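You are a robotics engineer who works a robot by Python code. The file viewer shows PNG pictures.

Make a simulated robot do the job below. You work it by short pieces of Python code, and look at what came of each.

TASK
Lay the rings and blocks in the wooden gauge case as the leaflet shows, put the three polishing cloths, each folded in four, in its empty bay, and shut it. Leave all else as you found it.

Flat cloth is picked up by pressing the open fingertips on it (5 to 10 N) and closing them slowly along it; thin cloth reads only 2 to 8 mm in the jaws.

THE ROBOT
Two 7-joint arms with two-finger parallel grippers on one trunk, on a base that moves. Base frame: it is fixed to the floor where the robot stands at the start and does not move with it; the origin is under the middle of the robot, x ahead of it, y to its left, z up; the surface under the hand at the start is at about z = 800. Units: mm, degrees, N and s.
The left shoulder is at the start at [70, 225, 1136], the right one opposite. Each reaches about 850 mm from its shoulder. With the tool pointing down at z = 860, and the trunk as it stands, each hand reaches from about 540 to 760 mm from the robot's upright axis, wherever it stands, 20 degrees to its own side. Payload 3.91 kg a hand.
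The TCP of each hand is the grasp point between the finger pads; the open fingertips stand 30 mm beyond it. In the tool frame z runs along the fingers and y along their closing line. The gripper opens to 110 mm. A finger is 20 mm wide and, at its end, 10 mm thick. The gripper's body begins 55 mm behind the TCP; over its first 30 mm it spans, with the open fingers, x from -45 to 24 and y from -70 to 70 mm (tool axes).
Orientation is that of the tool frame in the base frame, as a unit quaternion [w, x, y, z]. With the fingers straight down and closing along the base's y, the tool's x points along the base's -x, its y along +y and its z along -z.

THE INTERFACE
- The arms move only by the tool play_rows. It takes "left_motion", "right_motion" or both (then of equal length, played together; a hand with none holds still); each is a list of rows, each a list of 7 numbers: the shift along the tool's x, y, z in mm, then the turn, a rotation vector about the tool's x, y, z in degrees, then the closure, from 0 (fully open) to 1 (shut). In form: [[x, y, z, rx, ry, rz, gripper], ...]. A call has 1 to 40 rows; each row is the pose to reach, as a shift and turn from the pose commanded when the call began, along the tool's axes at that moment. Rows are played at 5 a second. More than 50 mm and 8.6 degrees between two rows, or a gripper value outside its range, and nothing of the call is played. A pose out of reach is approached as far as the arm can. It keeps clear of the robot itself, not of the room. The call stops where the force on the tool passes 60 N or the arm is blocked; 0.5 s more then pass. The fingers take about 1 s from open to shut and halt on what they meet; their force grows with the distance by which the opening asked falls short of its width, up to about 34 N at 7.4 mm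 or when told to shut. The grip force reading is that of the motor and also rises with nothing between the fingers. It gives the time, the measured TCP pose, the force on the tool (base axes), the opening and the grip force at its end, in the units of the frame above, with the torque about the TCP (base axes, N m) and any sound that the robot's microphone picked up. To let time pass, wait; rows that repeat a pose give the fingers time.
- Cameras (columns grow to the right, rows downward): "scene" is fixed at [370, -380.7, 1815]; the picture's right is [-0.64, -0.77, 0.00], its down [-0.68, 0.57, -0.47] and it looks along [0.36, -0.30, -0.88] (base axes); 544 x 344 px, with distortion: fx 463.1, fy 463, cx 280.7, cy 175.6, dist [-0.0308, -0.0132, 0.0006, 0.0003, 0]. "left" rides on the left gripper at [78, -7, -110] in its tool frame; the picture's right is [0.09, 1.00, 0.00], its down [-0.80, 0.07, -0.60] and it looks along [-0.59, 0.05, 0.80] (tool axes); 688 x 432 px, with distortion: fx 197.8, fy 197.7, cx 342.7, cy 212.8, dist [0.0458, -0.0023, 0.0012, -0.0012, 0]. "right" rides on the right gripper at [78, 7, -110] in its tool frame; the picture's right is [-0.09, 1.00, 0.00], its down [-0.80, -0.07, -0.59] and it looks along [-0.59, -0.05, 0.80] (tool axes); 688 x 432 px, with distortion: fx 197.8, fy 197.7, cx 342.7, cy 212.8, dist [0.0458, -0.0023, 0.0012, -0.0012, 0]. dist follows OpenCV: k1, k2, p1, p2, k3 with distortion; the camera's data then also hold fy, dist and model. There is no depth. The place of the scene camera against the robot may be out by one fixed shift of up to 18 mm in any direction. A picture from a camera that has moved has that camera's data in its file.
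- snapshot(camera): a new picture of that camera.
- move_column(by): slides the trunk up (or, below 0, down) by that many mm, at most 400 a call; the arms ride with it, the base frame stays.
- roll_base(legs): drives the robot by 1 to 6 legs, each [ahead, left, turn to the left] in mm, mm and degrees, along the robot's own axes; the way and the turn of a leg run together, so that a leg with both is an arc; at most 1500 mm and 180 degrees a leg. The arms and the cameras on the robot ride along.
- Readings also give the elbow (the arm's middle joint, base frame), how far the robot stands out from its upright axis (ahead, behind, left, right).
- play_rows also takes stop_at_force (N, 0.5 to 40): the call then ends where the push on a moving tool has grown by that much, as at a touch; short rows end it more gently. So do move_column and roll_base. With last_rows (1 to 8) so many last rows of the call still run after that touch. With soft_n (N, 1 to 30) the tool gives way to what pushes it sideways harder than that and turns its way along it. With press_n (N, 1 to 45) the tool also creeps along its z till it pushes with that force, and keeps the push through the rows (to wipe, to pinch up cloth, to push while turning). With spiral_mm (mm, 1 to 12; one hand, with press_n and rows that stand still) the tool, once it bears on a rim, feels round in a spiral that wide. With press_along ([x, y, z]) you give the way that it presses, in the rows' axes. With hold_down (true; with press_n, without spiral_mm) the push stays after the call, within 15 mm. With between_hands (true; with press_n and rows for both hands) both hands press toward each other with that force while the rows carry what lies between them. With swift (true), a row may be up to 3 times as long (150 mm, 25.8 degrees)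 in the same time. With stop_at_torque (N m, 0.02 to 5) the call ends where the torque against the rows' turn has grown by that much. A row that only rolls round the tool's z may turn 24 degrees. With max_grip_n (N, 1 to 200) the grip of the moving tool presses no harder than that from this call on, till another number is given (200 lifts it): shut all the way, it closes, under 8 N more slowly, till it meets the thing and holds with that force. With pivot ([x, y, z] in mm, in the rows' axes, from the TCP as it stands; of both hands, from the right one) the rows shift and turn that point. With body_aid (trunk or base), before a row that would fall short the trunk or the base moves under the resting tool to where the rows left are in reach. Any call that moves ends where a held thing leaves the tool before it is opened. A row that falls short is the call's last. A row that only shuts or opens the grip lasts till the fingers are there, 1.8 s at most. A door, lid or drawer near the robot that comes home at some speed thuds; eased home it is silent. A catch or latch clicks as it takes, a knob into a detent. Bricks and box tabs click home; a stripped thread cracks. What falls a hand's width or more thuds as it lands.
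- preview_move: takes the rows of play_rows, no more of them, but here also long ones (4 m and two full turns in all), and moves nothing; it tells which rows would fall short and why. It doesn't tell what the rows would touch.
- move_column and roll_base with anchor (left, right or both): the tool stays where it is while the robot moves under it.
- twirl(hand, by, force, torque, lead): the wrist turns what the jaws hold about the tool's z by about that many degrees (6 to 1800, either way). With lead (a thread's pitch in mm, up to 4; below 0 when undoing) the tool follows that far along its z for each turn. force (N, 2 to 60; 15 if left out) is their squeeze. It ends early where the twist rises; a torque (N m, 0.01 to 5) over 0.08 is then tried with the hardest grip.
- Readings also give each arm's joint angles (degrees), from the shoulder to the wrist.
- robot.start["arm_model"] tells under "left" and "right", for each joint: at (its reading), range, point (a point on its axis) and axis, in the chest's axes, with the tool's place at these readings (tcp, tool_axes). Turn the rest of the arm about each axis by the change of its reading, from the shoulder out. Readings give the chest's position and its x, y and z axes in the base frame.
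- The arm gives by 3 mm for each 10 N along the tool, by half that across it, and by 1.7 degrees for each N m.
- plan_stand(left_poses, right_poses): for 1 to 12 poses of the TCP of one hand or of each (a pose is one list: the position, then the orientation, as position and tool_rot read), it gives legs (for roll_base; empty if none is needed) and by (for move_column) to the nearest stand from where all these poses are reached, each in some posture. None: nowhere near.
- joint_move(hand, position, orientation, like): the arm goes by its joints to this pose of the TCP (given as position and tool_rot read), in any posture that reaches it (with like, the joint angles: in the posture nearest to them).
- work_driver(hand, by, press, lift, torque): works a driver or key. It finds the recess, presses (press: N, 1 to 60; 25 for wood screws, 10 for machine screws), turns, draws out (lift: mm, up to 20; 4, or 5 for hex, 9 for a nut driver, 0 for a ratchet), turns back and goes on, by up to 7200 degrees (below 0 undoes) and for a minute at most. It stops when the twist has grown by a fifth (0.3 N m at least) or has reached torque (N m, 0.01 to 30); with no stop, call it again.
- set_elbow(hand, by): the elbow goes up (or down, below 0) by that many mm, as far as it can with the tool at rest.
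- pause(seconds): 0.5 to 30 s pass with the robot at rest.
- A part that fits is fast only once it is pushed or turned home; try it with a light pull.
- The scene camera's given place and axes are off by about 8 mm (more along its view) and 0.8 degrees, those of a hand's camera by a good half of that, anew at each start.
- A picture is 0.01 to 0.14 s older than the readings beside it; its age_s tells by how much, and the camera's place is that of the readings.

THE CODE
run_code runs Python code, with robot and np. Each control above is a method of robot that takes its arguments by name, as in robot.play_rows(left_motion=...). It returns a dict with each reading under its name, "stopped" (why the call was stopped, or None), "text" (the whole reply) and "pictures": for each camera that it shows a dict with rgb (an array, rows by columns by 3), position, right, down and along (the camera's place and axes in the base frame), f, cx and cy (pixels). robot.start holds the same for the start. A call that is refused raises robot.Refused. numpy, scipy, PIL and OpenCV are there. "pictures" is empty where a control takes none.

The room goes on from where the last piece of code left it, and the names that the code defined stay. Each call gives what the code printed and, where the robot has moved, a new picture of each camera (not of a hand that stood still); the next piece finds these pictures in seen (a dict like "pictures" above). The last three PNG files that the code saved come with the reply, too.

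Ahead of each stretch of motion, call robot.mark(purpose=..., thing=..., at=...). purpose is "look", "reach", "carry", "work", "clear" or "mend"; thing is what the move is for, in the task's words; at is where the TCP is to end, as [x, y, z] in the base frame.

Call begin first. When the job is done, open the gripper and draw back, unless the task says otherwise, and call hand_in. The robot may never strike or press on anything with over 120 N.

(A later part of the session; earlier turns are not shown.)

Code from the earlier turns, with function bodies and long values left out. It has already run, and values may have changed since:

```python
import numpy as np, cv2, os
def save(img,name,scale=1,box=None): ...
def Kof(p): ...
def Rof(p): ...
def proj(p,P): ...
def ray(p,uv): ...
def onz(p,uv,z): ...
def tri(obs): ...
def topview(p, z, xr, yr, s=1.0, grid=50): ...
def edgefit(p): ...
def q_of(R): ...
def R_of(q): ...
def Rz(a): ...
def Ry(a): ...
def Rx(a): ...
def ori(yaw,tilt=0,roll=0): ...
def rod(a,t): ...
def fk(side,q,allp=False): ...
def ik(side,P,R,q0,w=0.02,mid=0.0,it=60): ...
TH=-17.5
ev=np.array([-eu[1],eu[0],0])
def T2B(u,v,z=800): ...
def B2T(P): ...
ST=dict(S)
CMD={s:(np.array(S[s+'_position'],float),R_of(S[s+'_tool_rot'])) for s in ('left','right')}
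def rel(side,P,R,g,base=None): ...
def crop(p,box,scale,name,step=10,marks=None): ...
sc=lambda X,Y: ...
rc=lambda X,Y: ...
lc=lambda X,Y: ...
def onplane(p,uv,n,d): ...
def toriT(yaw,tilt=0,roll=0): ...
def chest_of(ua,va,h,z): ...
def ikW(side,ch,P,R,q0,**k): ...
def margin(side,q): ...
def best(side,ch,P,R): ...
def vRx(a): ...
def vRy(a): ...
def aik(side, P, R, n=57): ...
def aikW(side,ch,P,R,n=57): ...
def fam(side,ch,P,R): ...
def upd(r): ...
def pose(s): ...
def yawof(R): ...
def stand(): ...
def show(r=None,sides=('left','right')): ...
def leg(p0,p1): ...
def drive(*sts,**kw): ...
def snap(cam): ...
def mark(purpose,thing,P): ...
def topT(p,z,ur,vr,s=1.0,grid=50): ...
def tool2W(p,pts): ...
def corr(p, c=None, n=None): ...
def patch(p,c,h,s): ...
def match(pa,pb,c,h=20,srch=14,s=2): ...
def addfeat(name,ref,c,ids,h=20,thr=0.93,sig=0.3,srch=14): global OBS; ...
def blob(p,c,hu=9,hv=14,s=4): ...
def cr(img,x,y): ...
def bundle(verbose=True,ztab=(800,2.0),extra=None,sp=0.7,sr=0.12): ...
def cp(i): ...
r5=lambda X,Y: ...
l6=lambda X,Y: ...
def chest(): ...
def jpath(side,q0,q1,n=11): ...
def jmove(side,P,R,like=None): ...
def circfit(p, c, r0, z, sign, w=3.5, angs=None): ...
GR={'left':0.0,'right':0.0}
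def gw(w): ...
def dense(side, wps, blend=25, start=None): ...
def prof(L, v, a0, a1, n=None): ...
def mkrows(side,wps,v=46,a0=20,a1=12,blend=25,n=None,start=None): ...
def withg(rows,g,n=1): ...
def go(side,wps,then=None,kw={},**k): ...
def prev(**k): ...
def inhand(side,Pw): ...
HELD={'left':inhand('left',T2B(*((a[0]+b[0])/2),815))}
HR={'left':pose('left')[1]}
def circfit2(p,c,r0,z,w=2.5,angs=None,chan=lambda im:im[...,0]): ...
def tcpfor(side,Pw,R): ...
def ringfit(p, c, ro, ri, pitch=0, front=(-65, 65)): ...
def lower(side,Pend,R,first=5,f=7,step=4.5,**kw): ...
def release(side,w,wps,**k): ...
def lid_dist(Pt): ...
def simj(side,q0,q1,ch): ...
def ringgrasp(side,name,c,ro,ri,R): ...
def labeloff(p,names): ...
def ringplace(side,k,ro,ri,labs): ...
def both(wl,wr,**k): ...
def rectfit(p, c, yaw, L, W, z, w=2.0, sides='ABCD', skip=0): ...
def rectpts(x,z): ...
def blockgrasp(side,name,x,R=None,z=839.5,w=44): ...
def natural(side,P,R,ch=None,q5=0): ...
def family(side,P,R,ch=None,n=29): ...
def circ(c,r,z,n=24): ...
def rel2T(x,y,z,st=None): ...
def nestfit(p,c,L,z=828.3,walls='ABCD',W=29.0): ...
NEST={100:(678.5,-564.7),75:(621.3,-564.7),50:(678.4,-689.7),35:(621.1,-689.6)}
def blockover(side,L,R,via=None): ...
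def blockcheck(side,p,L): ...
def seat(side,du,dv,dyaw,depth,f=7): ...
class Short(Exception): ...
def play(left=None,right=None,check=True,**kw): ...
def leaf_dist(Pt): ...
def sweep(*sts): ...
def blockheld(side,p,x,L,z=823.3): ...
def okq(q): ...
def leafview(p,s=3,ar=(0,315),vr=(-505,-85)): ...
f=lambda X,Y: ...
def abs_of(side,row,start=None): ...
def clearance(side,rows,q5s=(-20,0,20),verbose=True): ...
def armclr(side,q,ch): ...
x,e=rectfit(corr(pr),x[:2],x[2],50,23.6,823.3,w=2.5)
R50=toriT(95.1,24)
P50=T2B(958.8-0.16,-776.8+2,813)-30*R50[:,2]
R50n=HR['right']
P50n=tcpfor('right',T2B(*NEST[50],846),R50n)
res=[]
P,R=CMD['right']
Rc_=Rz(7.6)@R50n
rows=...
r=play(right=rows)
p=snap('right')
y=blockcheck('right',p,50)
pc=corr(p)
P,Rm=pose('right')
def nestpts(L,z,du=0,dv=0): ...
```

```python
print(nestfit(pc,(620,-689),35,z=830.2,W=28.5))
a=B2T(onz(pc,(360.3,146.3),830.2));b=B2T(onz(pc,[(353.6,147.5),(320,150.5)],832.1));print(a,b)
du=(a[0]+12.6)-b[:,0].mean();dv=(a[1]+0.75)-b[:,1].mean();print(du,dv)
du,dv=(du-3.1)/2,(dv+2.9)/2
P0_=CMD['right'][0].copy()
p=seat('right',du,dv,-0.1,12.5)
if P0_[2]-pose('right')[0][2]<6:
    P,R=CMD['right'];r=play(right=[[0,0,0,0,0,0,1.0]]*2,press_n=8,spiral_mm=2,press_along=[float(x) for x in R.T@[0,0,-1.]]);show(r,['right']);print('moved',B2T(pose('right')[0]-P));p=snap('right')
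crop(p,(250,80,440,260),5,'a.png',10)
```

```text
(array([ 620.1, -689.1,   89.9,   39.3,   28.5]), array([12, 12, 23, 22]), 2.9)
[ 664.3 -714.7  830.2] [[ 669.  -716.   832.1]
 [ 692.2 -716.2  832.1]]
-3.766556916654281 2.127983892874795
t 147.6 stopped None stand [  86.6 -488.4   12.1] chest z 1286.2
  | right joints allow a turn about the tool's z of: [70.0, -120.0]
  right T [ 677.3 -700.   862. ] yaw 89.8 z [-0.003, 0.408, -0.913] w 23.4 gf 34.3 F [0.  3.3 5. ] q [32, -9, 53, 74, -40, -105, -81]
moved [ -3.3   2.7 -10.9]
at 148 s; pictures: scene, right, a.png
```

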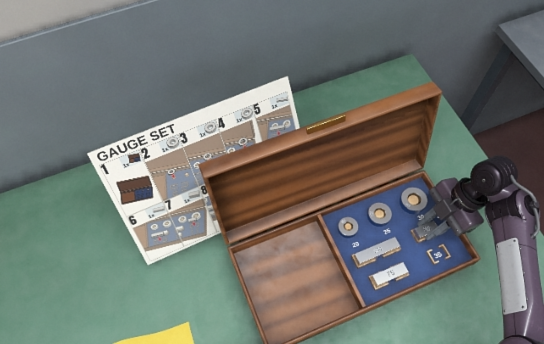

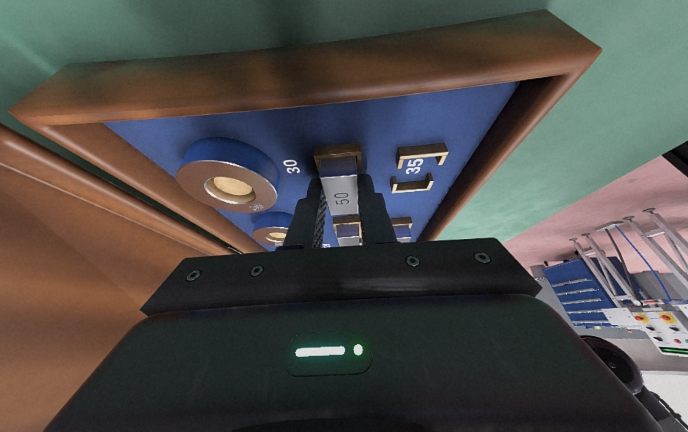

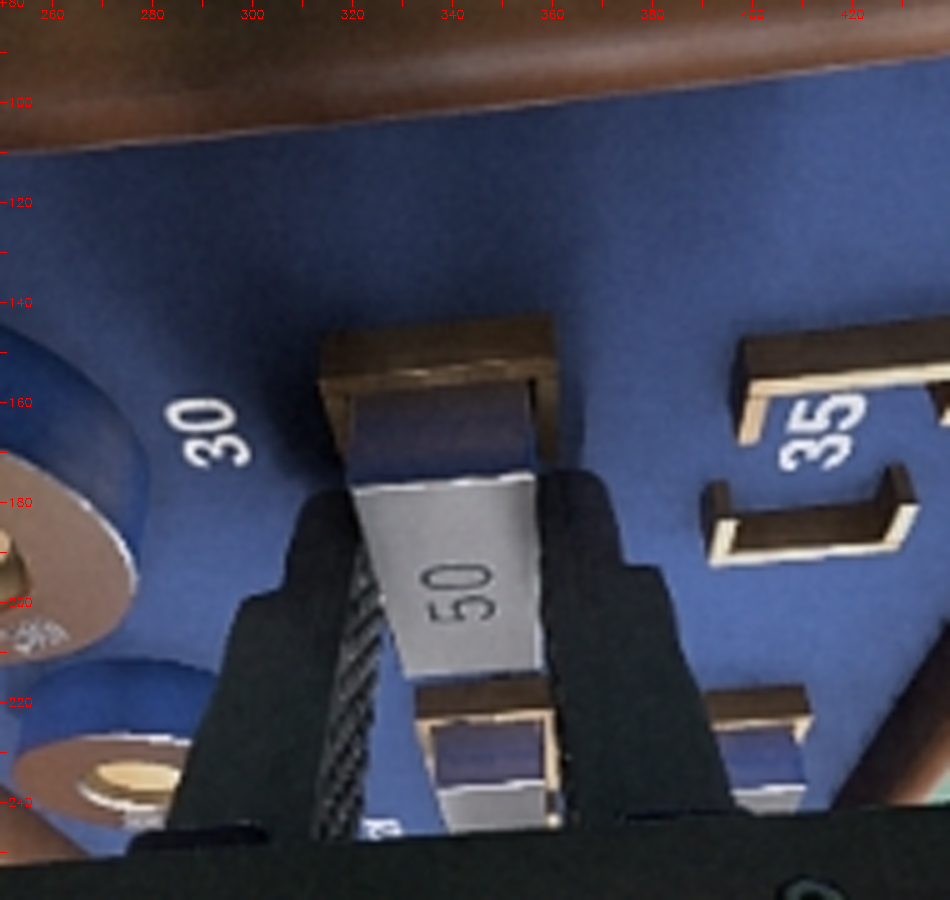

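```python
P,R=CMD['right'];mark('clear','block 50',rel2T(440,-270,915))
r=release('right',34,[(P+T2B(0,-12,26),R,gw(34)),(P+T2B(-12,-55,34),toriT(86,18),gw(45))],blend=12,a0=10,a1=14);show(r,['right'])
Pr=rel2T(440,-270,915);Rr=toriT(stand()[2],10);q=natural('right',Pr,Rr,q5=8);print(q,np.round(simj('right',ST['right_joint angles'],q,chest())))
r=jmove('right',Pr,Rr,q);show(r,['right'])
print(natural('left',T2B(621,-690,861),toriT(-90),chest_of(235,-615,-12,1286)))
if sweep((235,-615,-12))>25:
    mark('carry','block 35',T2B(621,-690,861))
    r=drive((235,-615,-12));show(r)
```

```text
t 150.4 stopped None stand [  86.6 -488.4   12.1] chest z 1286.1
  | right joints allow a turn about the tool's z of: [60.0, -110.0]
  right T [ 664.4 -755.1  894.2] yaw 85.9 z [0.018, 0.31, -0.951] w 45.6 gf 0.1 F [0.1 2.9 2.8] q [32, -7, 54, 82, -40, -111, -81]
[  -3.9    0.3    6.   116.1    8.  -102.2  -13.6] [ 20.  93. 865. 734.]
Traceback (most recent call last):
  File "code76", line 5, in <module>
    r=jmove('right',Pr,Rr,q);show(r,['right'])
  File "code23", line 5, in jmove
    return upd(robot.joint_move(**kw))
               ~~~~~~~~~~~~~~~~^^^^^^
Refused: it found no way there; nothing moved
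at 150 s; pictures: scene, right
```

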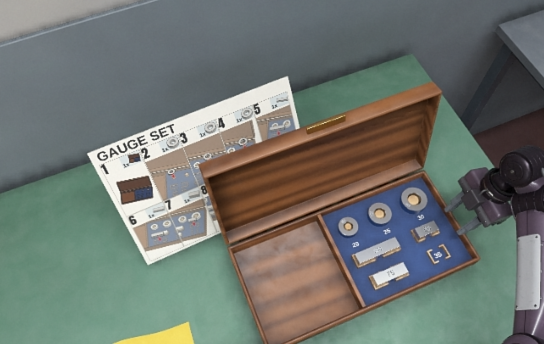

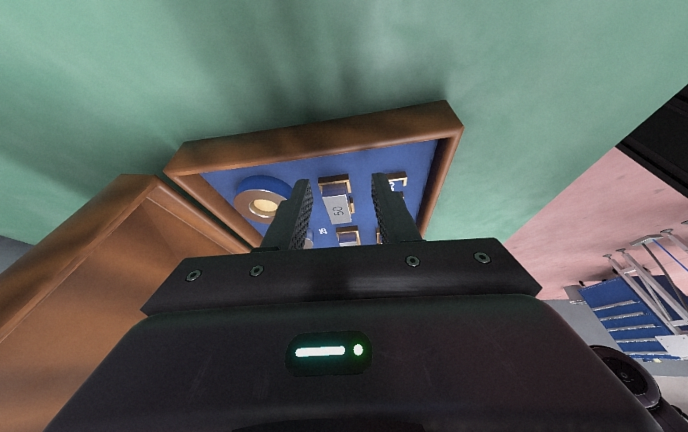

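```python
for (x_,y_,z_) in ((440,-270,915),(450,-340,910),(480,-380,905)):
    rows=mkrows('right',[(rel2T(x_,y_,z_),Rr,gw(45))]);print((x_,y_),end=' ');prev(right=rows)
```

```text
(440, -270) right hand would fall short: row 10, 11, 12 (row 10: the arm would meet the robot's body; short by 5.0 mm and 3.0 degrees; another posture of the arm reaches the last pose; with body_aid the robot looks for a place from which the rows are in reach)
(450, -340) every row is in reach
(480, -380) every row is in reach
at 150 s; pictures: scene
```

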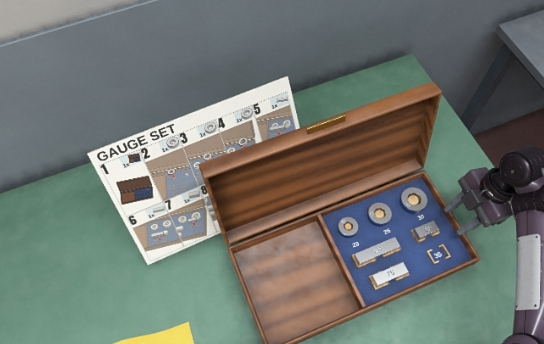

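```python
Pr=rel2T(450,-340,910);q=natural('right',Pr,Rr,q5=10);print(q,np.round(simj('right',ST['right_joint angles'],q,chest())))
mark('clear','block 50',Pr)
try: r=jmove('right',Pr,Rr,q)
except robot.Refused as e:
    print(e);r=go('right',[(Pr,Rr,gw(45))])
show(r,['right'])
print(natural('left',T2B(621,-690,861),toriT(-90),chest_of(235,-615,-12,1286)))
if sweep((235,-615,-12))>25:
    mark('carry','block 35',T2B(621,-690,861))
    r=drive((235,-615,-12));show(r)
    p=blockover('left',35,toriT(-90.2))
    if p is not None:
        y=blockcheck('left',p,35);pc=corr(p);P,Rm=pose('left')
        crop(p,(300,130,390,230),10,'a.png',10,proj(pc,np.vstack([nestpts(35,828.8),rectpts(y,B2T(P+Rm@HELD['left'])[2]-24)])))
```

```text
[   1.1   -0.7   17.2  110.5   10.  -101.7  -26.9] [ 23.  93. 864. 734.]
it found no way there; nothing moved
t 154.8 stopped None stand [  86.6 -488.4   12.1] chest z 1285.6
  | right joints allow a turn about the tool's z of: [0.0, -170.0]
  right T [ 598.4 -727.2  909.9] yaw 12.1 z [0.175, 0.03, -0.984] w 45.6 gf 0.1 F [-2.1  1.1  1.4] q [0, 6, 9, 110, 33, -103, -40]
[   3.    -2.   -34.    99.6    0.  -103.3  -44. ]
clearance lid, leaflet {'left': [0.0, 48.0], 'right': [193.0, 310.0]} axis to table leg 323
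at 155 s; pictures: scene, right
```

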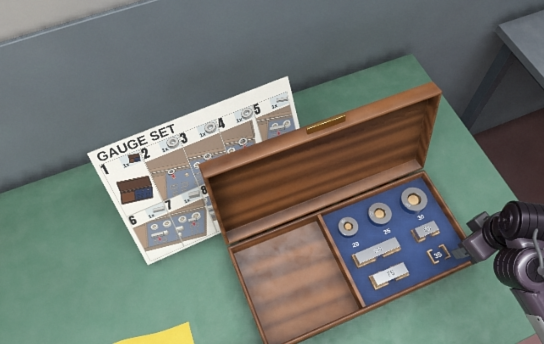

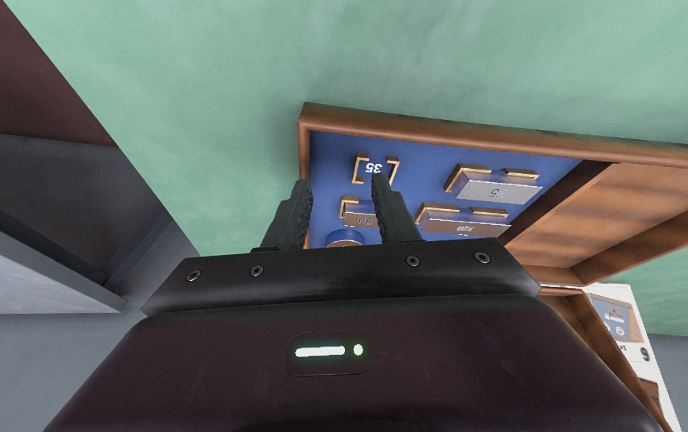

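```python
mark('carry','block 35',T2B(621,-690,861))
r=go('left',[(rel2T(400,130,900),toriT(stand()[2]-80),1)]);show(r,['left'])
if sweep((235,-615,-12))>25:
    r=drive((235,-615,-12));show(r)
    p=blockover('left',35,toriT(-90.2))
    if p is not None:
        y=blockcheck('left',p,35);pc=corr(p);P,Rm=pose('left')
        crop(p,(300,130,390,230),10,'a.png',10,proj(pc,np.vstack([nestpts(35,828.8),rectpts(y,B2T(P+Rm@HELD['left'])[2]-24)])))
```

```text
t 157.0 stopped None stand [  86.6 -488.4   12.1] chest z 1285.6
  | left joints allow a turn about the tool's z of: [120.0, -30.0]
  left T [ 450.6 -276.7  899.8] yaw -67.8 z [0.001, 0.002, -1.0] w 23.4 gf 34.1 F [ 0.6 -1.  -2.5] q [-2, 7, -23, 114, 16, -110, -72]
clearance lid, leaflet {'left': [102.0, 160.0], 'right': [193.0, 310.0]} axis to table leg 323
t 159.3 stopped None stand [ 228.3 -616.7  -12.7] chest z 1285.6
  left T [ 649.5 -580.   899.6] yaw -92.7 z [0.004, 0.002, -1.0] w 23.4 gf 34.0 F [-0.7 -0.1 -2.4] q [-2, 7, -23, 115, 16, -110, -72]
  right T [  594.4 -1050.8   909.6] yaw -12.9 z [0.171, -0.047, -0.984] w 45.6 gf 0.0 F [0.1 1.2 2.5] q [0, 6, 9, 110, 33, -103, -40]
t 161.3 stopped None stand [ 228.3 -616.6  -12.7] chest z 1285.6
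  | left joints allow a turn about the tool's z of: [110.0, -10.0]
  left T [ 622.1 -688.8  873.2] yaw -90.3 z [-0.003, 0.002, -1.0] w 23.4 gf 33.8 F [-0.1 -1.6 -1.3] q [5, 2, -38, 103, 16, -106, -55]
block by arm [ 621.2 -689.9  857.7]
block seen [ 621.5 -690.    90.    34.2   22.6] 0.09079672467477096
100 off [-1.5 -1.3] (array([ 677. , -566. ,   89.8,  105. ,   28.5]), array([38,  0,  0,  6]), 2.9)
75 off [-1.9 11.9] (array([ 619.4, -552.8,   90.3,   80. ,   28.5]), array([13,  0,  0,  0]), 2.3)
50 off [-1.7 -1.4] (array([ 676.7, -691.1,   89.9,   54.8,   28.5]), array([21,  0, 17,  1]), 2.8)
35 off [-1.5 -0.8] (array([ 619.6, -690.4,   89.8,   38.4,   28.3]), array([ 5,  2, 21,  8]), 3.3)
at 161 s; pictures: scene, right, left, a.png
```

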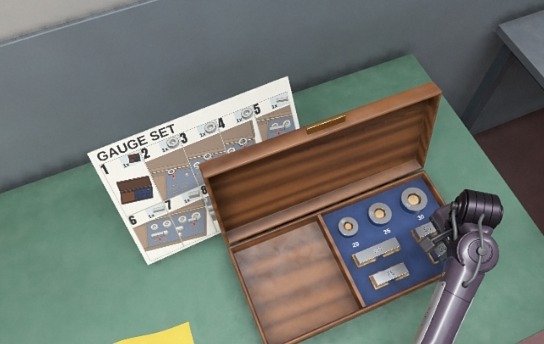

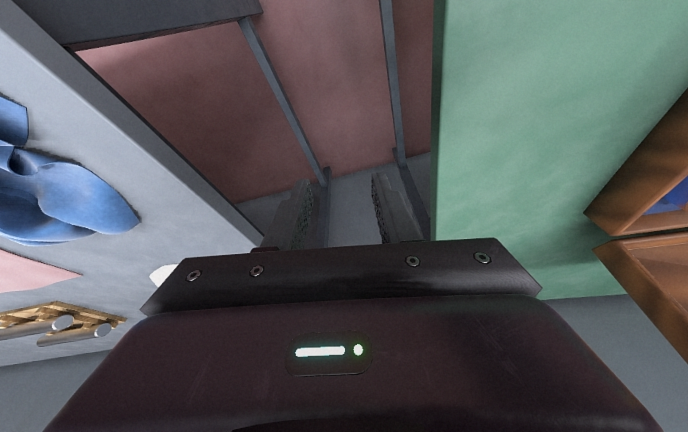

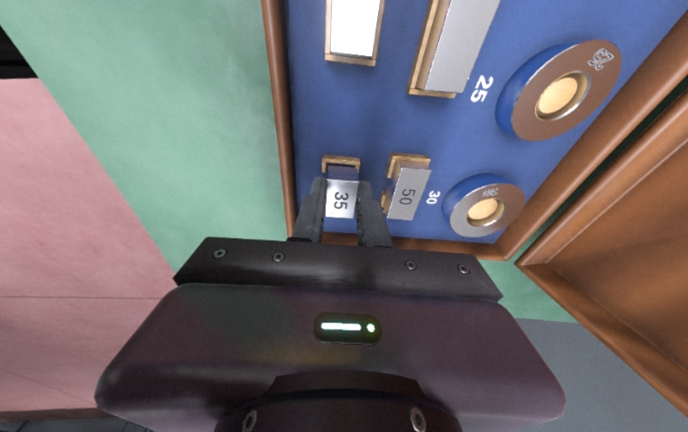

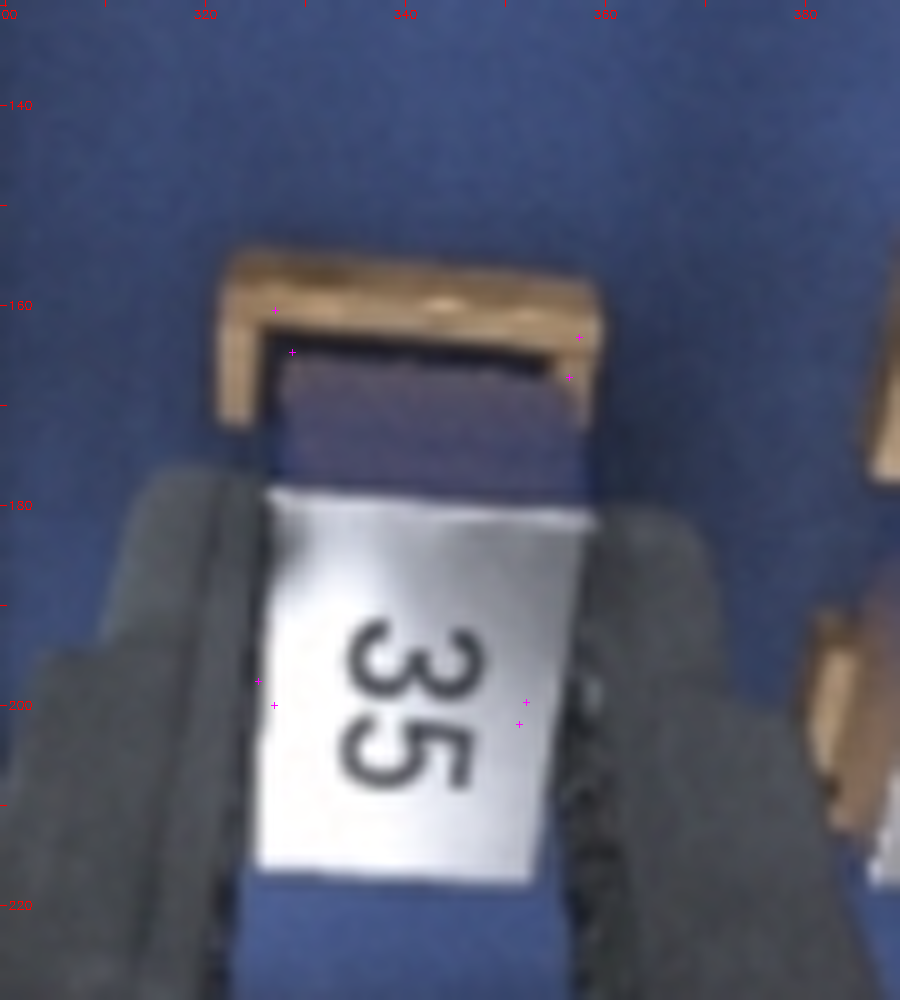

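```python
a=B2T(onz(pc,[(325.2,161.8),(354.5,164.7)],828.5));b=B2T(onz(pc,[(327.7,164.7),(355.5,167.3)],832.5));print(a,b)
du=a[:,0].mean()-b[:,0].mean();dv=(a[:,1].mean()-0.75)-b[:,1].mean();print(du,dv)
du,dv=(du-2.0)/2,(dv-0.3)/2
P0_=CMD['left'][0].copy()
p=seat('left',du,dv,-0.1,14)
if P0_[2]-pose('left')[0][2]<8:
    P,R=CMD['left'];r=play(left=[[0,0,0,0,0,0,1.0]]*2,press_n=8,spiral_mm=2);show(r,['left']);print('moved',B2T(pose('left')[0]-P));p=snap('left')
crop(p,(270,120,440,260),5,'a.png',10)
```

```text
[[ 606.9 -672.8  828.5]
 [ 631.5 -673.   828.5]] [[ 609.3 -673.4  832.5]
 [ 632.2 -673.5  832.5]]
-1.5151144102312628 -0.19708741381327854
t 163.1 stopped None stand [ 228.3 -616.6  -12.7] chest z 1285.7
  | left joints allow a turn about the tool's z of: [120.0, -20.0]
  left T [ 620.8 -689.1  860.9] yaw -90.3 z [-0.002, 0.001, -1.0] w 23.4 gf 33.9 F [-1.5 -0.9  1.3] q [4, 2, -38, 101, 16, -104, -55]
moved [ -1.4  -0.3 -12.3]
at 163 s; pictures: scene, left, a.png
```

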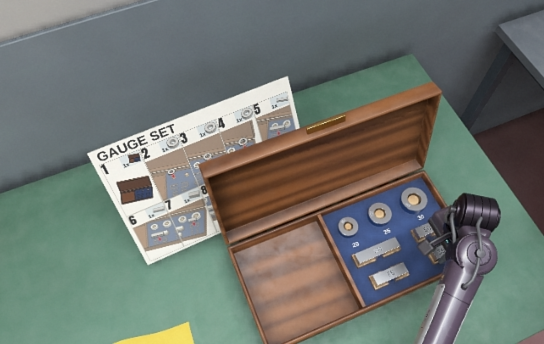

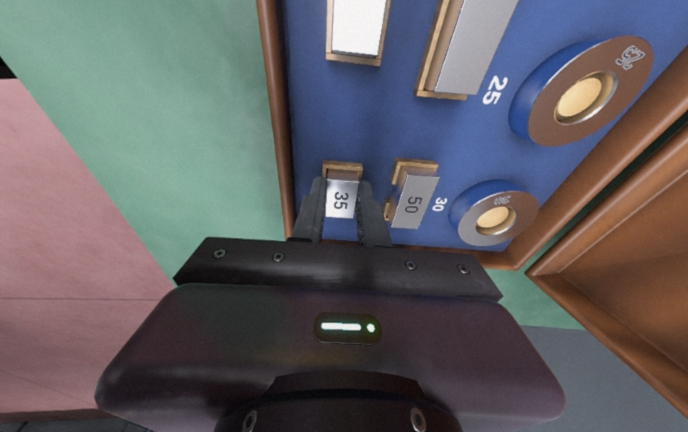

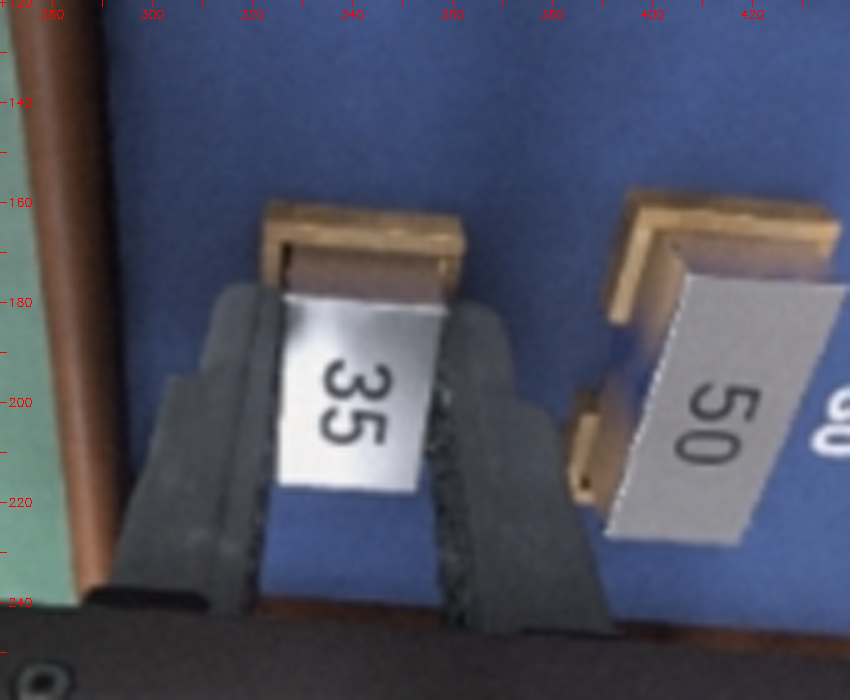

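```python
P,R=CMD['left'];GR['left']=gw(34);h=stand()[2]
a=[[0,0,0,0,0,0,gw(34)]]+mkrows('left',[(P+[0,0,36],R,gw(34)),(rel2T(410,135,898),toriT(h-90),gw(44))],blend=20,a0=12)
b=mkrows('right',[(rel2T(410,-135,898),toriT(h+90),gw(44))])
mark('clear','block 35',rel2T(410,135,898))
r=play(left=a,right=b);show(r)
mark('reach','yellow cloth',T2B(505,170,952))
r=upd(robot.move_column(by=54))
if sweep((100,-22,4))>25:
    r=drive((100,-22,4));show(r)
    pl=snap('left');pr=snap('right');ps=snap('scene');crop(ps,(310,160,490,310),5,'a.png')
    save(np.hstack([topT(corr(q),800.5,(380,760),(-180,200),2,20) for q in (pl,pr)]),'b.png')
```

```text
t 166.9 stopped None stand [ 228.3 -616.6  -12.7] chest z 1285.5
  | left joints allow a turn about the tool's z of: [110.0, -40.0]
  | right joints allow a turn about the tool's z of: [40.0, -90.0]
  left T [ 656.9 -574.6  896.6] yaw -102.8 z [-0.004, -0.004, -1.0] w 43.2 gf 0.1 F [-0.8 -1.3 -0.2] q [-2, 5, -19, 113, 12, -110, -82]
  right T [ 598.7 -837.7  898.8] yaw 77.2 z [-0.002, 0.004, -1.0] w 45.6 gf 0.1 F [ 0.3 -0.1  2.1] q [-3, 1, -16, 113, 2, -110, -76]
clearance lid, leaflet {'left': [111.0, 178.0], 'right': [165.0, 232.0]} axis to table leg 338
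t 172.1 stopped None stand [ 95.6 -28.9   4.6] chest z 1339.2
  left T [491.4 139.6 950.1] yaw -85.4 z [0.0, 0.0, -1.0] w 43.2 gf 0.0 F [-0.1 -1.1 -1.9] q [-2, 6, -20, 113, 13, -110, -82]
  right T [ 514.1 -128.4  952.1] yaw 94.7 z [-0.005, 0.003, -1.0] w 45.6 gf 0.1 F [-0.1  1.6  3. ] q [-3, 2, -17, 113, 5, -110, -78]
at 172 s; pictures: scene, right, left, a.png, b.png
```

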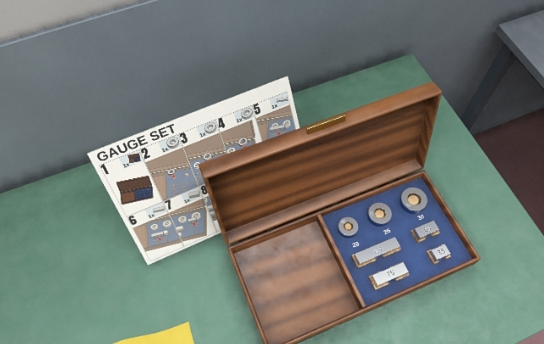

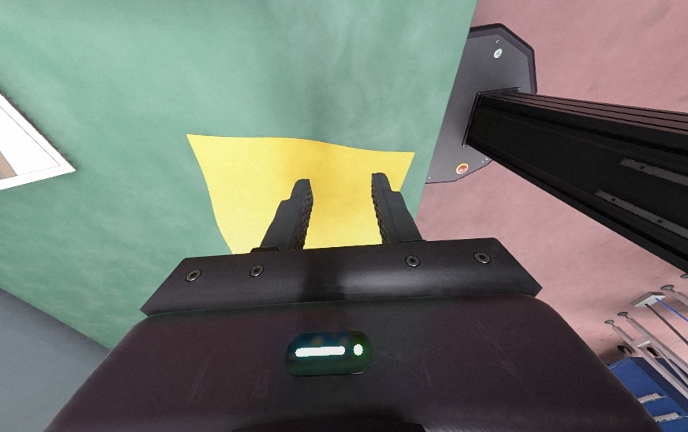

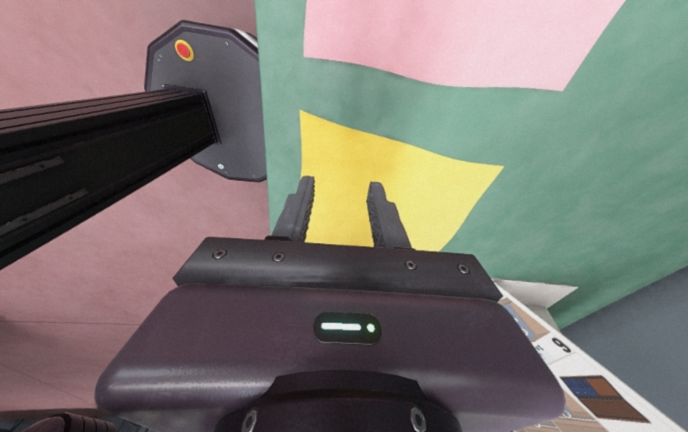

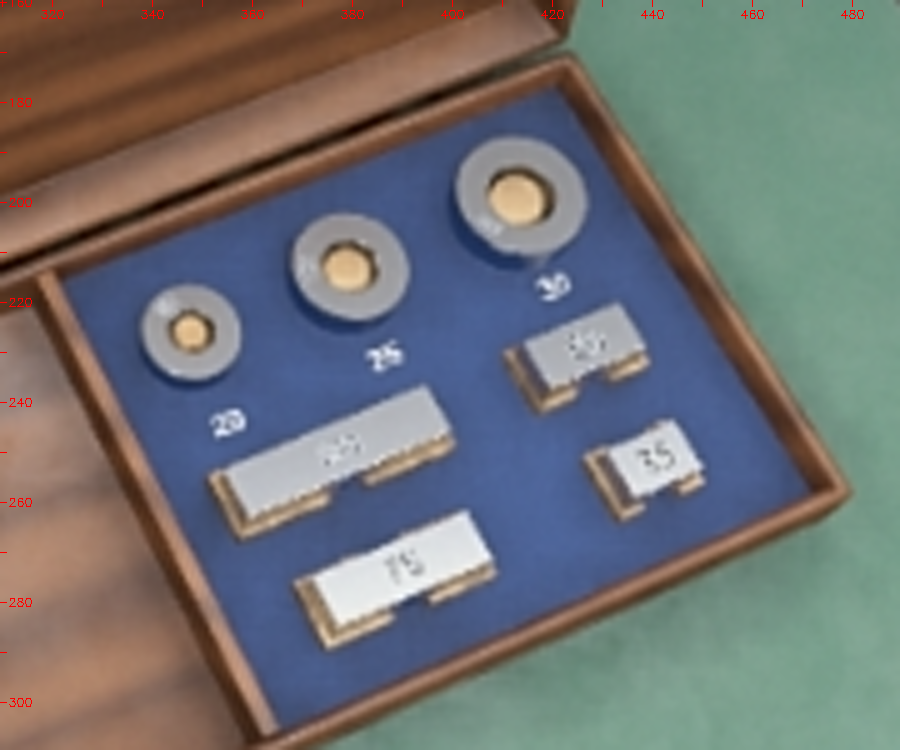

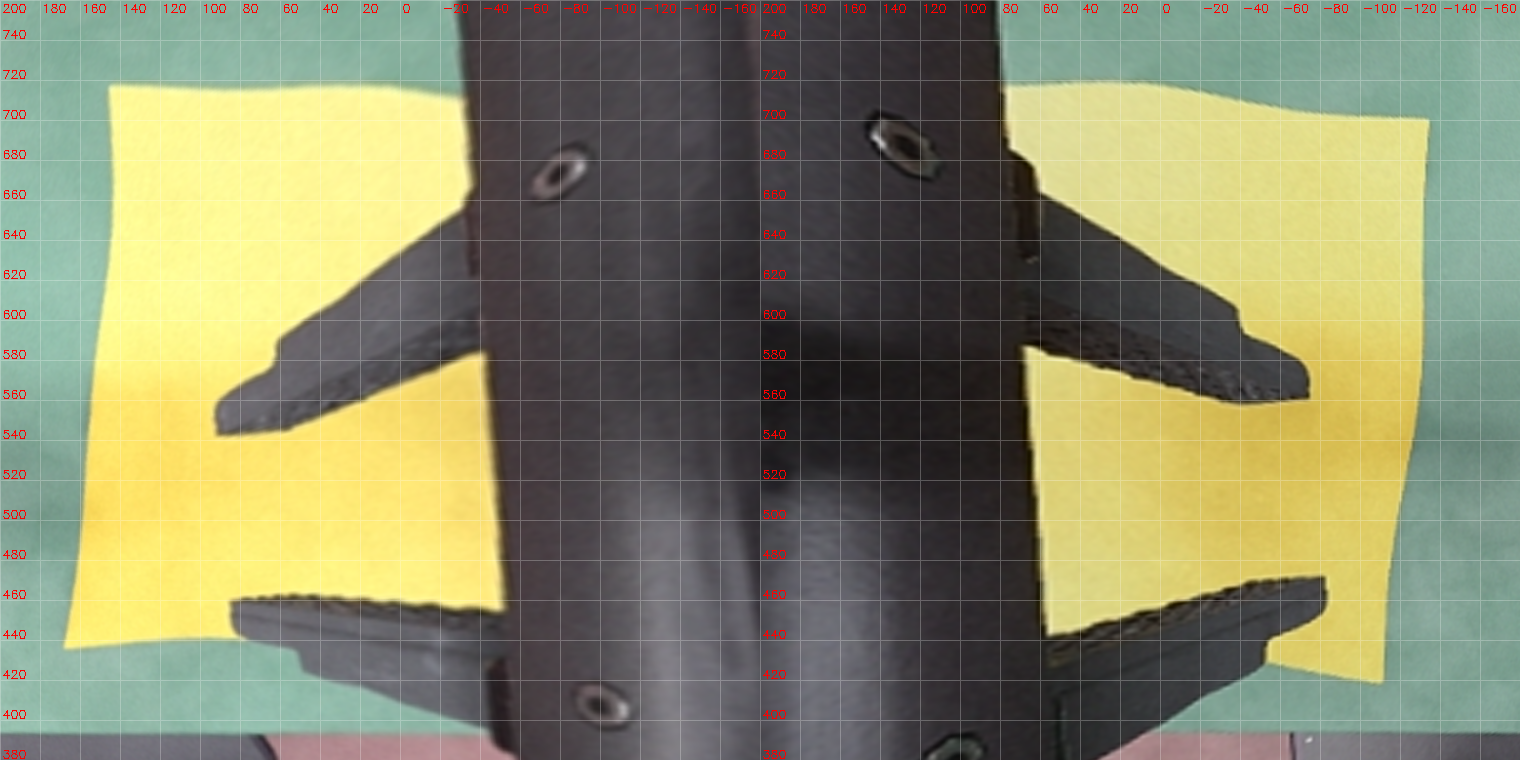

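```python
def pinchrows(w0,n_wait=5,step=4.5):
    ws=list(np.arange(w0-step,1,-step))
    return [[0,0,0,0,0,0,gw(w0)]]*n_wait+[[0,0,0,0,0,0,gw(w)] for w in ws]+[[0,0,0,0,0,0,1.0]]*2
Rl=toriT(-93.4);Rr=toriT(86.6);Pl=T2B(575.4,135,834);Pr=T2B(560.6,-112,834)
GR['left']=gw(43.2);GR['right']=gw(45.6)
a,b=both([(Pl+[0,0,35],Rl,gw(44)),(Pl,Rl,gw(44))],[(Pr+[0,0,35],Rr,gw(44)),(Pr,Rr,gw(44))],a1=7,blend=25)
mark('reach','yellow cloth',Pl)
r=play(left=a,right=b);show(r)
mark('work','yellow cloth',Pl)
rows=pinchrows(44)
r=play(left=rows,right=rows,press_n=7);show(r)
pl=snap('left');pr=snap('right')
save(np.hstack([cv2.resize(q['rgb'][90:260,250:440],None,fx=4,fy=4,interpolation=cv2.INTER_CUBIC) for q in (pl,pr)]),'a.png')
```

```text
t 173.9 stopped None stand [ 95.6 -28.8   4.6] chest z 1339.2
  | left joints allow a turn about the tool's z of: [230.0, -100.0]
  | right joints allow a turn about the tool's z of: [140.0, -180.0]
  left T [575.7 134.6 833.9] yaw -93.5 z [-0.003, 0.002, -1.0] w 43.2 gf 0.1 F [-0.8 -1.4  0.1] q [9, -2, -15, 80, 7, -90, -90]
  right T [ 560.7 -112.   834.1] yaw 86.5 z [-0.002, 0.001, -1.0] w 45.6 gf 0.1 F [-0.9  0.6  2.5] q [3, -1, -16, 88, 6, -91, -72]
t 179.7 stopped None stand [ 95.6 -28.8   4.6] chest z 1339.3
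  | left joints allow a turn about the tool's z of: [230.0, -90.0]
  | right joints allow a turn about the tool's z of: [130.0, -210.0]
  left T [576.1 134.2 831.1] yaw -93.2 z [0.007, 0.002, -1.0] w 2.1 gf 34.0 F [ 0.8 -0.7  6.9] q [9, -2, -15, 80, 7, -89, -90]
  right T [ 560.8 -112.3  832.2] yaw 86.7 z [0.003, 0.0, -1.0] w 1.8 gf 33.6 F [-1.7  2.1  7.5] q [3, -1, -16, 87, 6, -90, -72]
at 180 s; pictures: scene, right, left, a.png
```

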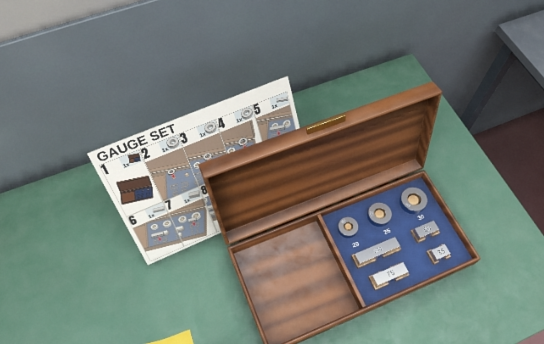

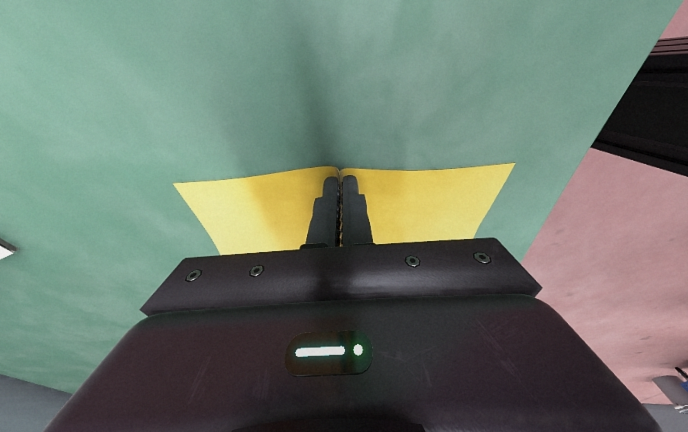

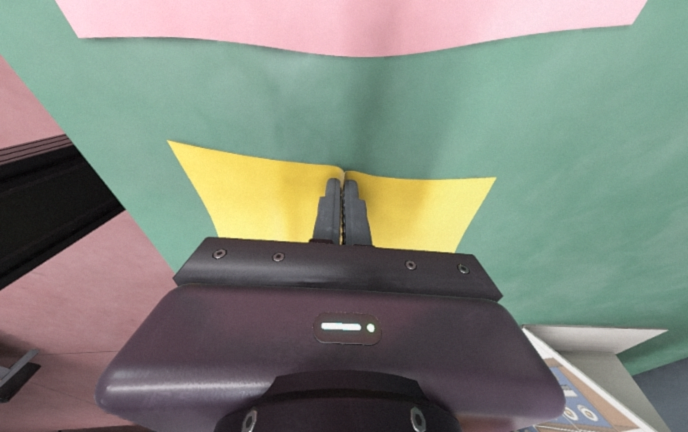

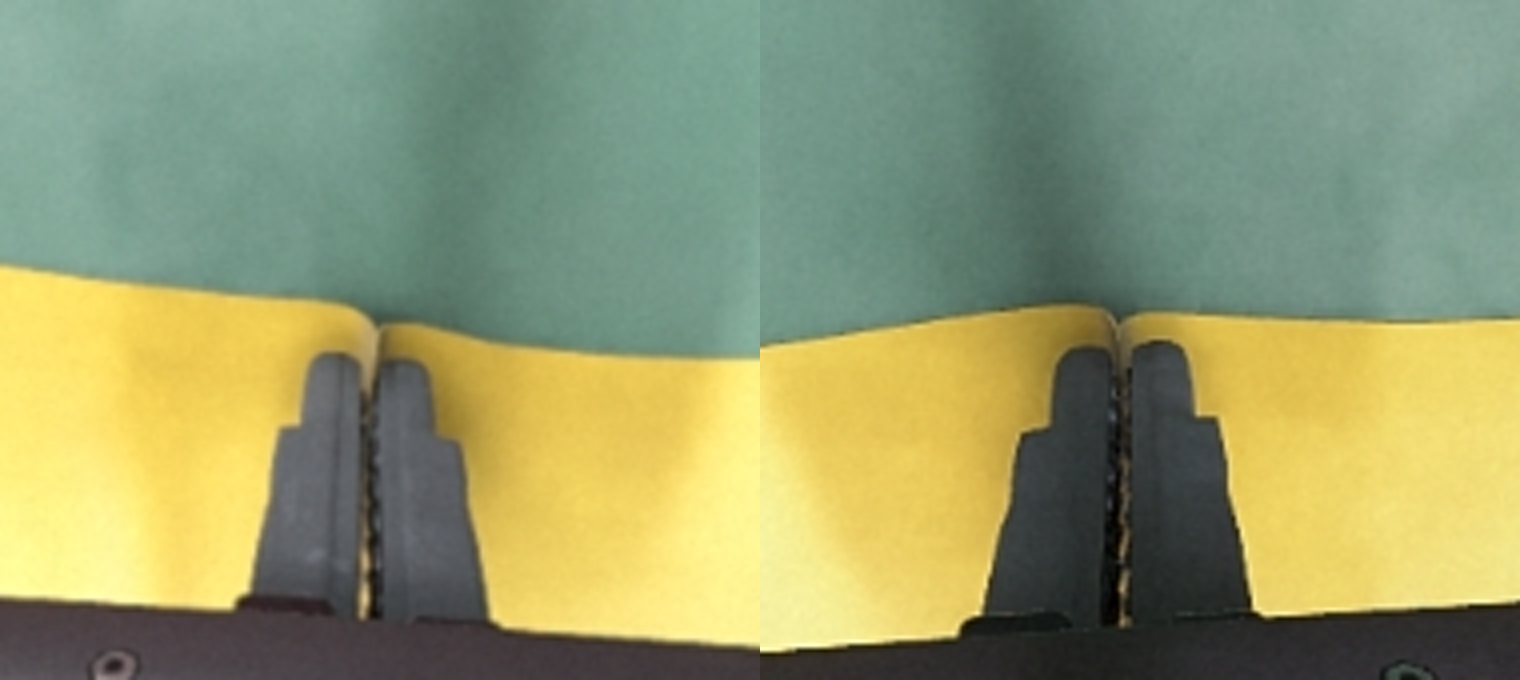

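```python
def pitch(R,th,h=0): return Rz(TH+h)@Ry(-th)@Rz(-TH-h)@R
print('corners',B2T(onz(corr(pl),[(167,140),(496.5,177)],801))[:,:2].tolist(),B2T(onz(corr(pr),[(173,183),(515,162.5)],801))[:,:2].tolist())
def pair(c,half,h,th,tipz):
    # both hands on a line turned by h, fingertips' middle at c=(u,v), height tipz, fingers pitched ahead by th
    out=[]
    for s in (1,-1):
        R=pitch(toriT(h-90*s),th,h);tip=T2B(c[0],c[1],tipz)+s*half*(Rz(h)@ev);out.append((tip-30*R[:,2],R,1))
    return out
def pairgo(seq,**k):
    W=[pair(*x) for x in seq];kw=k.pop('kw',{})
    a,b=both([w[0] for w in W],[w[1] for w in W],**k);return play(left=a,right=b,**kw)
mark('work','yellow cloth',T2B(600,135,968))
r=pairgo([((568.4,11),123.7,-3.4,0,860),((600,9),123.7,-3.4,14,940)],v=25,a0=8,a1=8);show(r)
pl=snap('left');pr=snap('right')
```

```text
corners [[456.88099911952656, 167.64972461155523], [697.2119234104965, 148.82033170185298]] [[684.2803502296572, -132.21700546964658], [437.99028441608107, -112.29830965955487]]
t 182.3 stopped None stand [ 95.6 -28.8   4.6] chest z 1339.2
  | left joints allow a turn about the tool's z of: [120.0, -70.0]
  | right joints allow a turn about the tool's z of: [40.0, -140.0]
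  left T [600.5 133.3 965.1] yaw -93.4 z [0.235, -0.022, -0.972] w 1.8 gf 34.1 F [-2.  -1.5 -2.4] q [9, 0, -16, 102, 5, -96, -88]
  right T [ 585.5 -114.3  966.8] yaw 86.4 z [0.234, -0.02, -0.972] w 1.8 gf 33.8 F [-1.9  2.8  2.3] q [5, 6, -22, 108, 6, -99, -65]
at 183 s; pictures: scene, right, left
```

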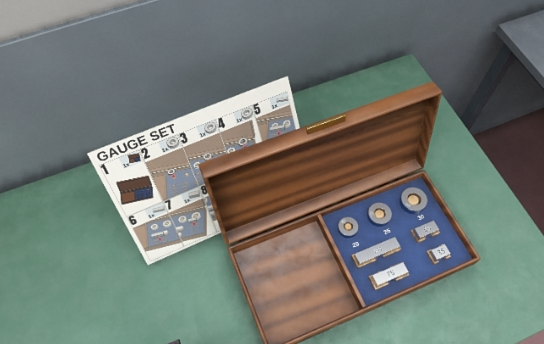

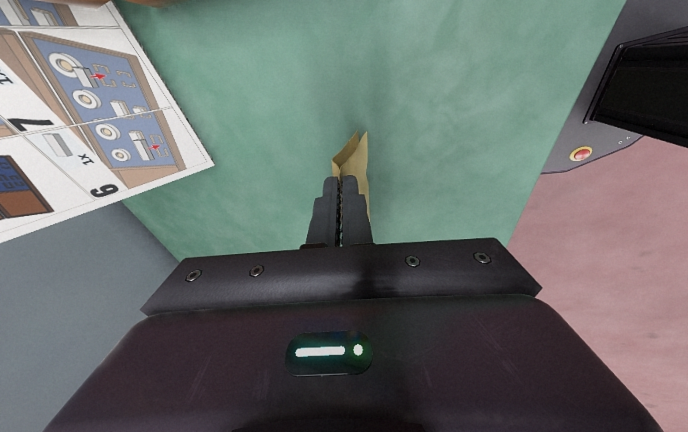

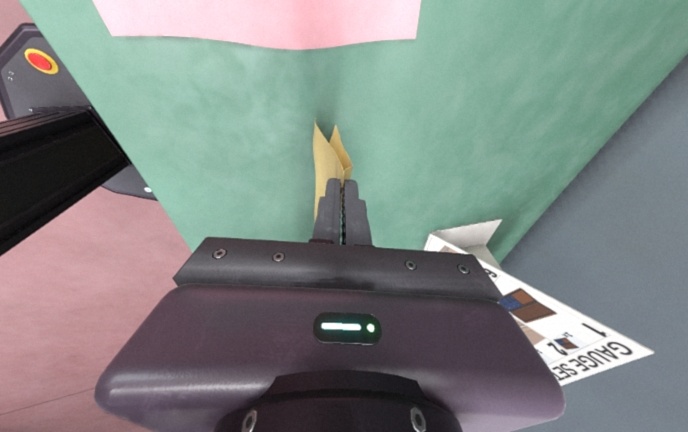

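```python
save(np.hstack([cv2.resize(q['rgb'][100:250,290:400],None,fx=5,fy=5,interpolation=cv2.INTER_CUBIC) for q in (pl,pr)]),'a.png')
def line(u,c=(568.4,11),h=-3.4): return (u,c[1]+(u-c[0])*np.tan(np.radians(h)))
mark('work','yellow cloth',T2B(450,140,835))
seq=[(line(625),123.7,-3.4,16,934),(line(580),123.7,-3.4,20,910),(line(520),123.7,-3.4,27,858),(line(478),123.7,-3.4,33,820),(line(460),123.7,-3.4,35,811)]
r=pairgo(seq,v=16,a0=6,a1=5,blend=14);show(r)
pl=snap('left');pr=snap('right')
```

```text
t 187.0 stopped None stand [ 95.6 -28.8   4.6] chest z 1338.9
  | left joints allow a turn about the tool's z of: [210.0, -50.0]
  | right joints allow a turn about the tool's z of: [240.0, -290.0]
  left T [449.9 142.9 835.6] yaw -93.9 z [0.573, -0.033, -0.819] w 2.1 gf 34.0 F [-1.4 -1.7  0.1] q [-31, 16, -22, 113, 14, -45, -84]
  right T [ 435.3 -105.3  834.4] yaw 86.8 z [0.576, -0.03, -0.817] w 2.1 gf 33.6 F [-0.2  4.6  0.7] q [14, 37, -90, 108, 58, -65, -47]
at 187 s; pictures: scene, right, left, a.png
```

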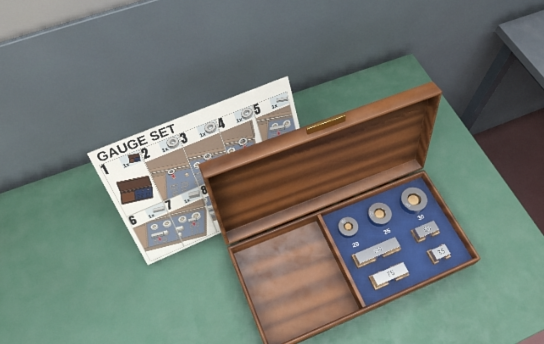

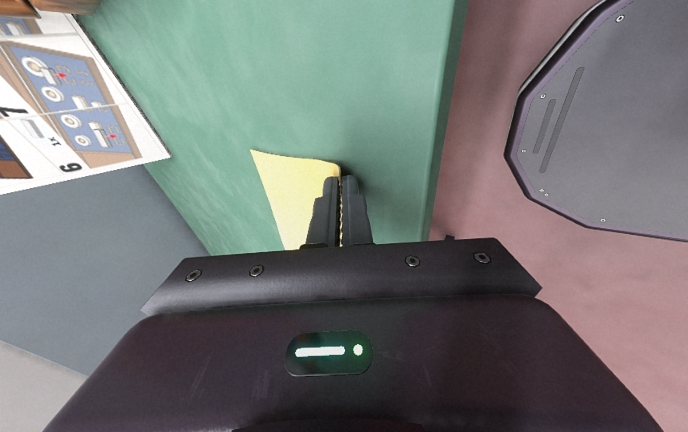

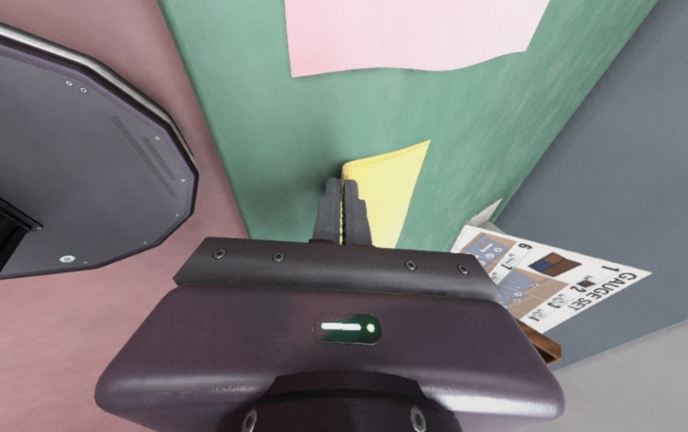

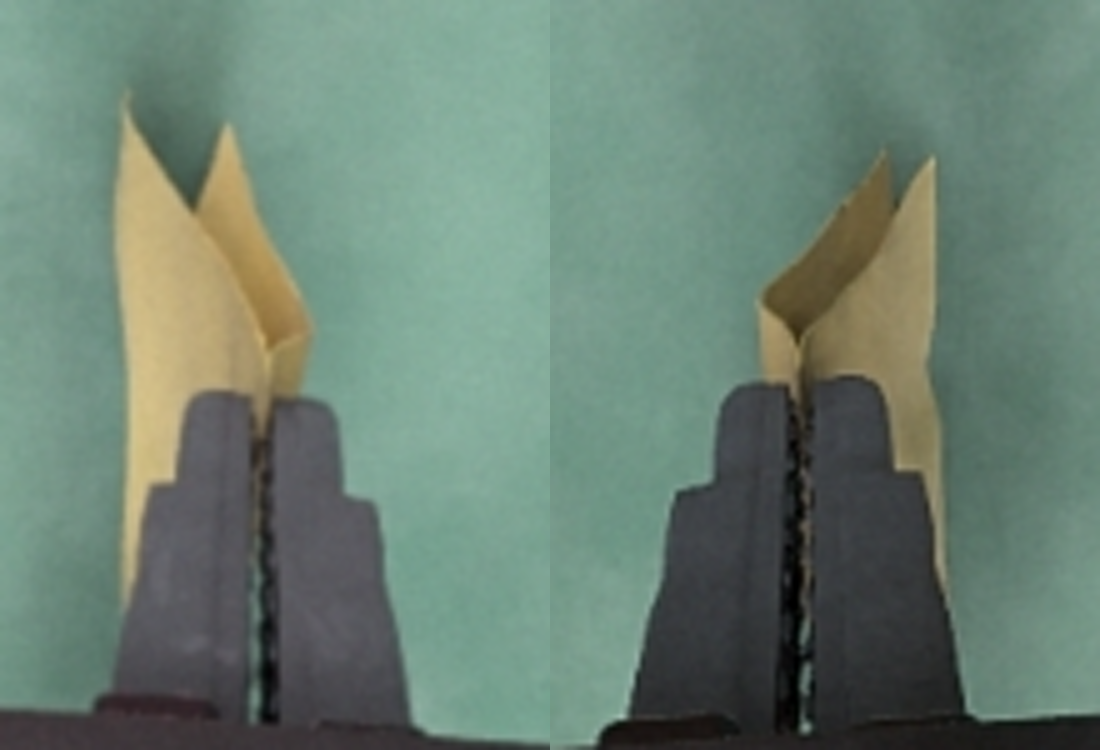

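```python
def letgo(side,w=16,back=26):
    P,R=CMD[side];GR[side]=gw(w)
    return [[0,0,0,0,0,0,gw(w)]],[(P-back*R[:,2]+[0,0,4],R,gw(w))]
mark('clear','yellow cloth',T2B(520,14,900))
ra,wa=letgo('left');rb,wb=letgo('right')
a=ra+mkrows('left',wa+[(T2B(470,250,925),toriT(-90,12),gw(44))],a0=8,blend=16)
b=rb+mkrows('right',wb+[(T2B(470,-40,905),toriT(30,10),gw(44)),(T2B(535,14,915),toriT(-3.4,0),gw(44))],a0=8,blend=16)
r=play(left=a,right=b);show(r)
pl=snap('left');pr=snap('right')
save(np.hstack([topT(corr(q),803,(390,650),(-180,200),2,20) for q in (pl,pr)]),'a.png')
```

```text
t 195.7 stopped None stand [ 95.6 -28.8   4.6] chest z 1338.9
  | left joints allow a turn about the tool's z of: [200.0, -140.0]
  | right joints allow a turn about the tool's z of: [190.0, 0.0]
  left T [470.1 250.7 924.5] yaw -89.8 z [-0.0, -0.209, -0.978] w 45.3 gf 0.0 F [-0.5  0.4 -1.6] q [29, 58, -44, 105, -82, -19, 27]
  right T [535.8  13.3 915.1] yaw -3.5 z [0.002, 0.002, -1.0] w 43.5 gf 0.1 F [-0.4  0.6  2.2] q [12, -4, -38, 90, 22, -103, 25]
at 196 s; pictures: scene, right, left, a.png
```

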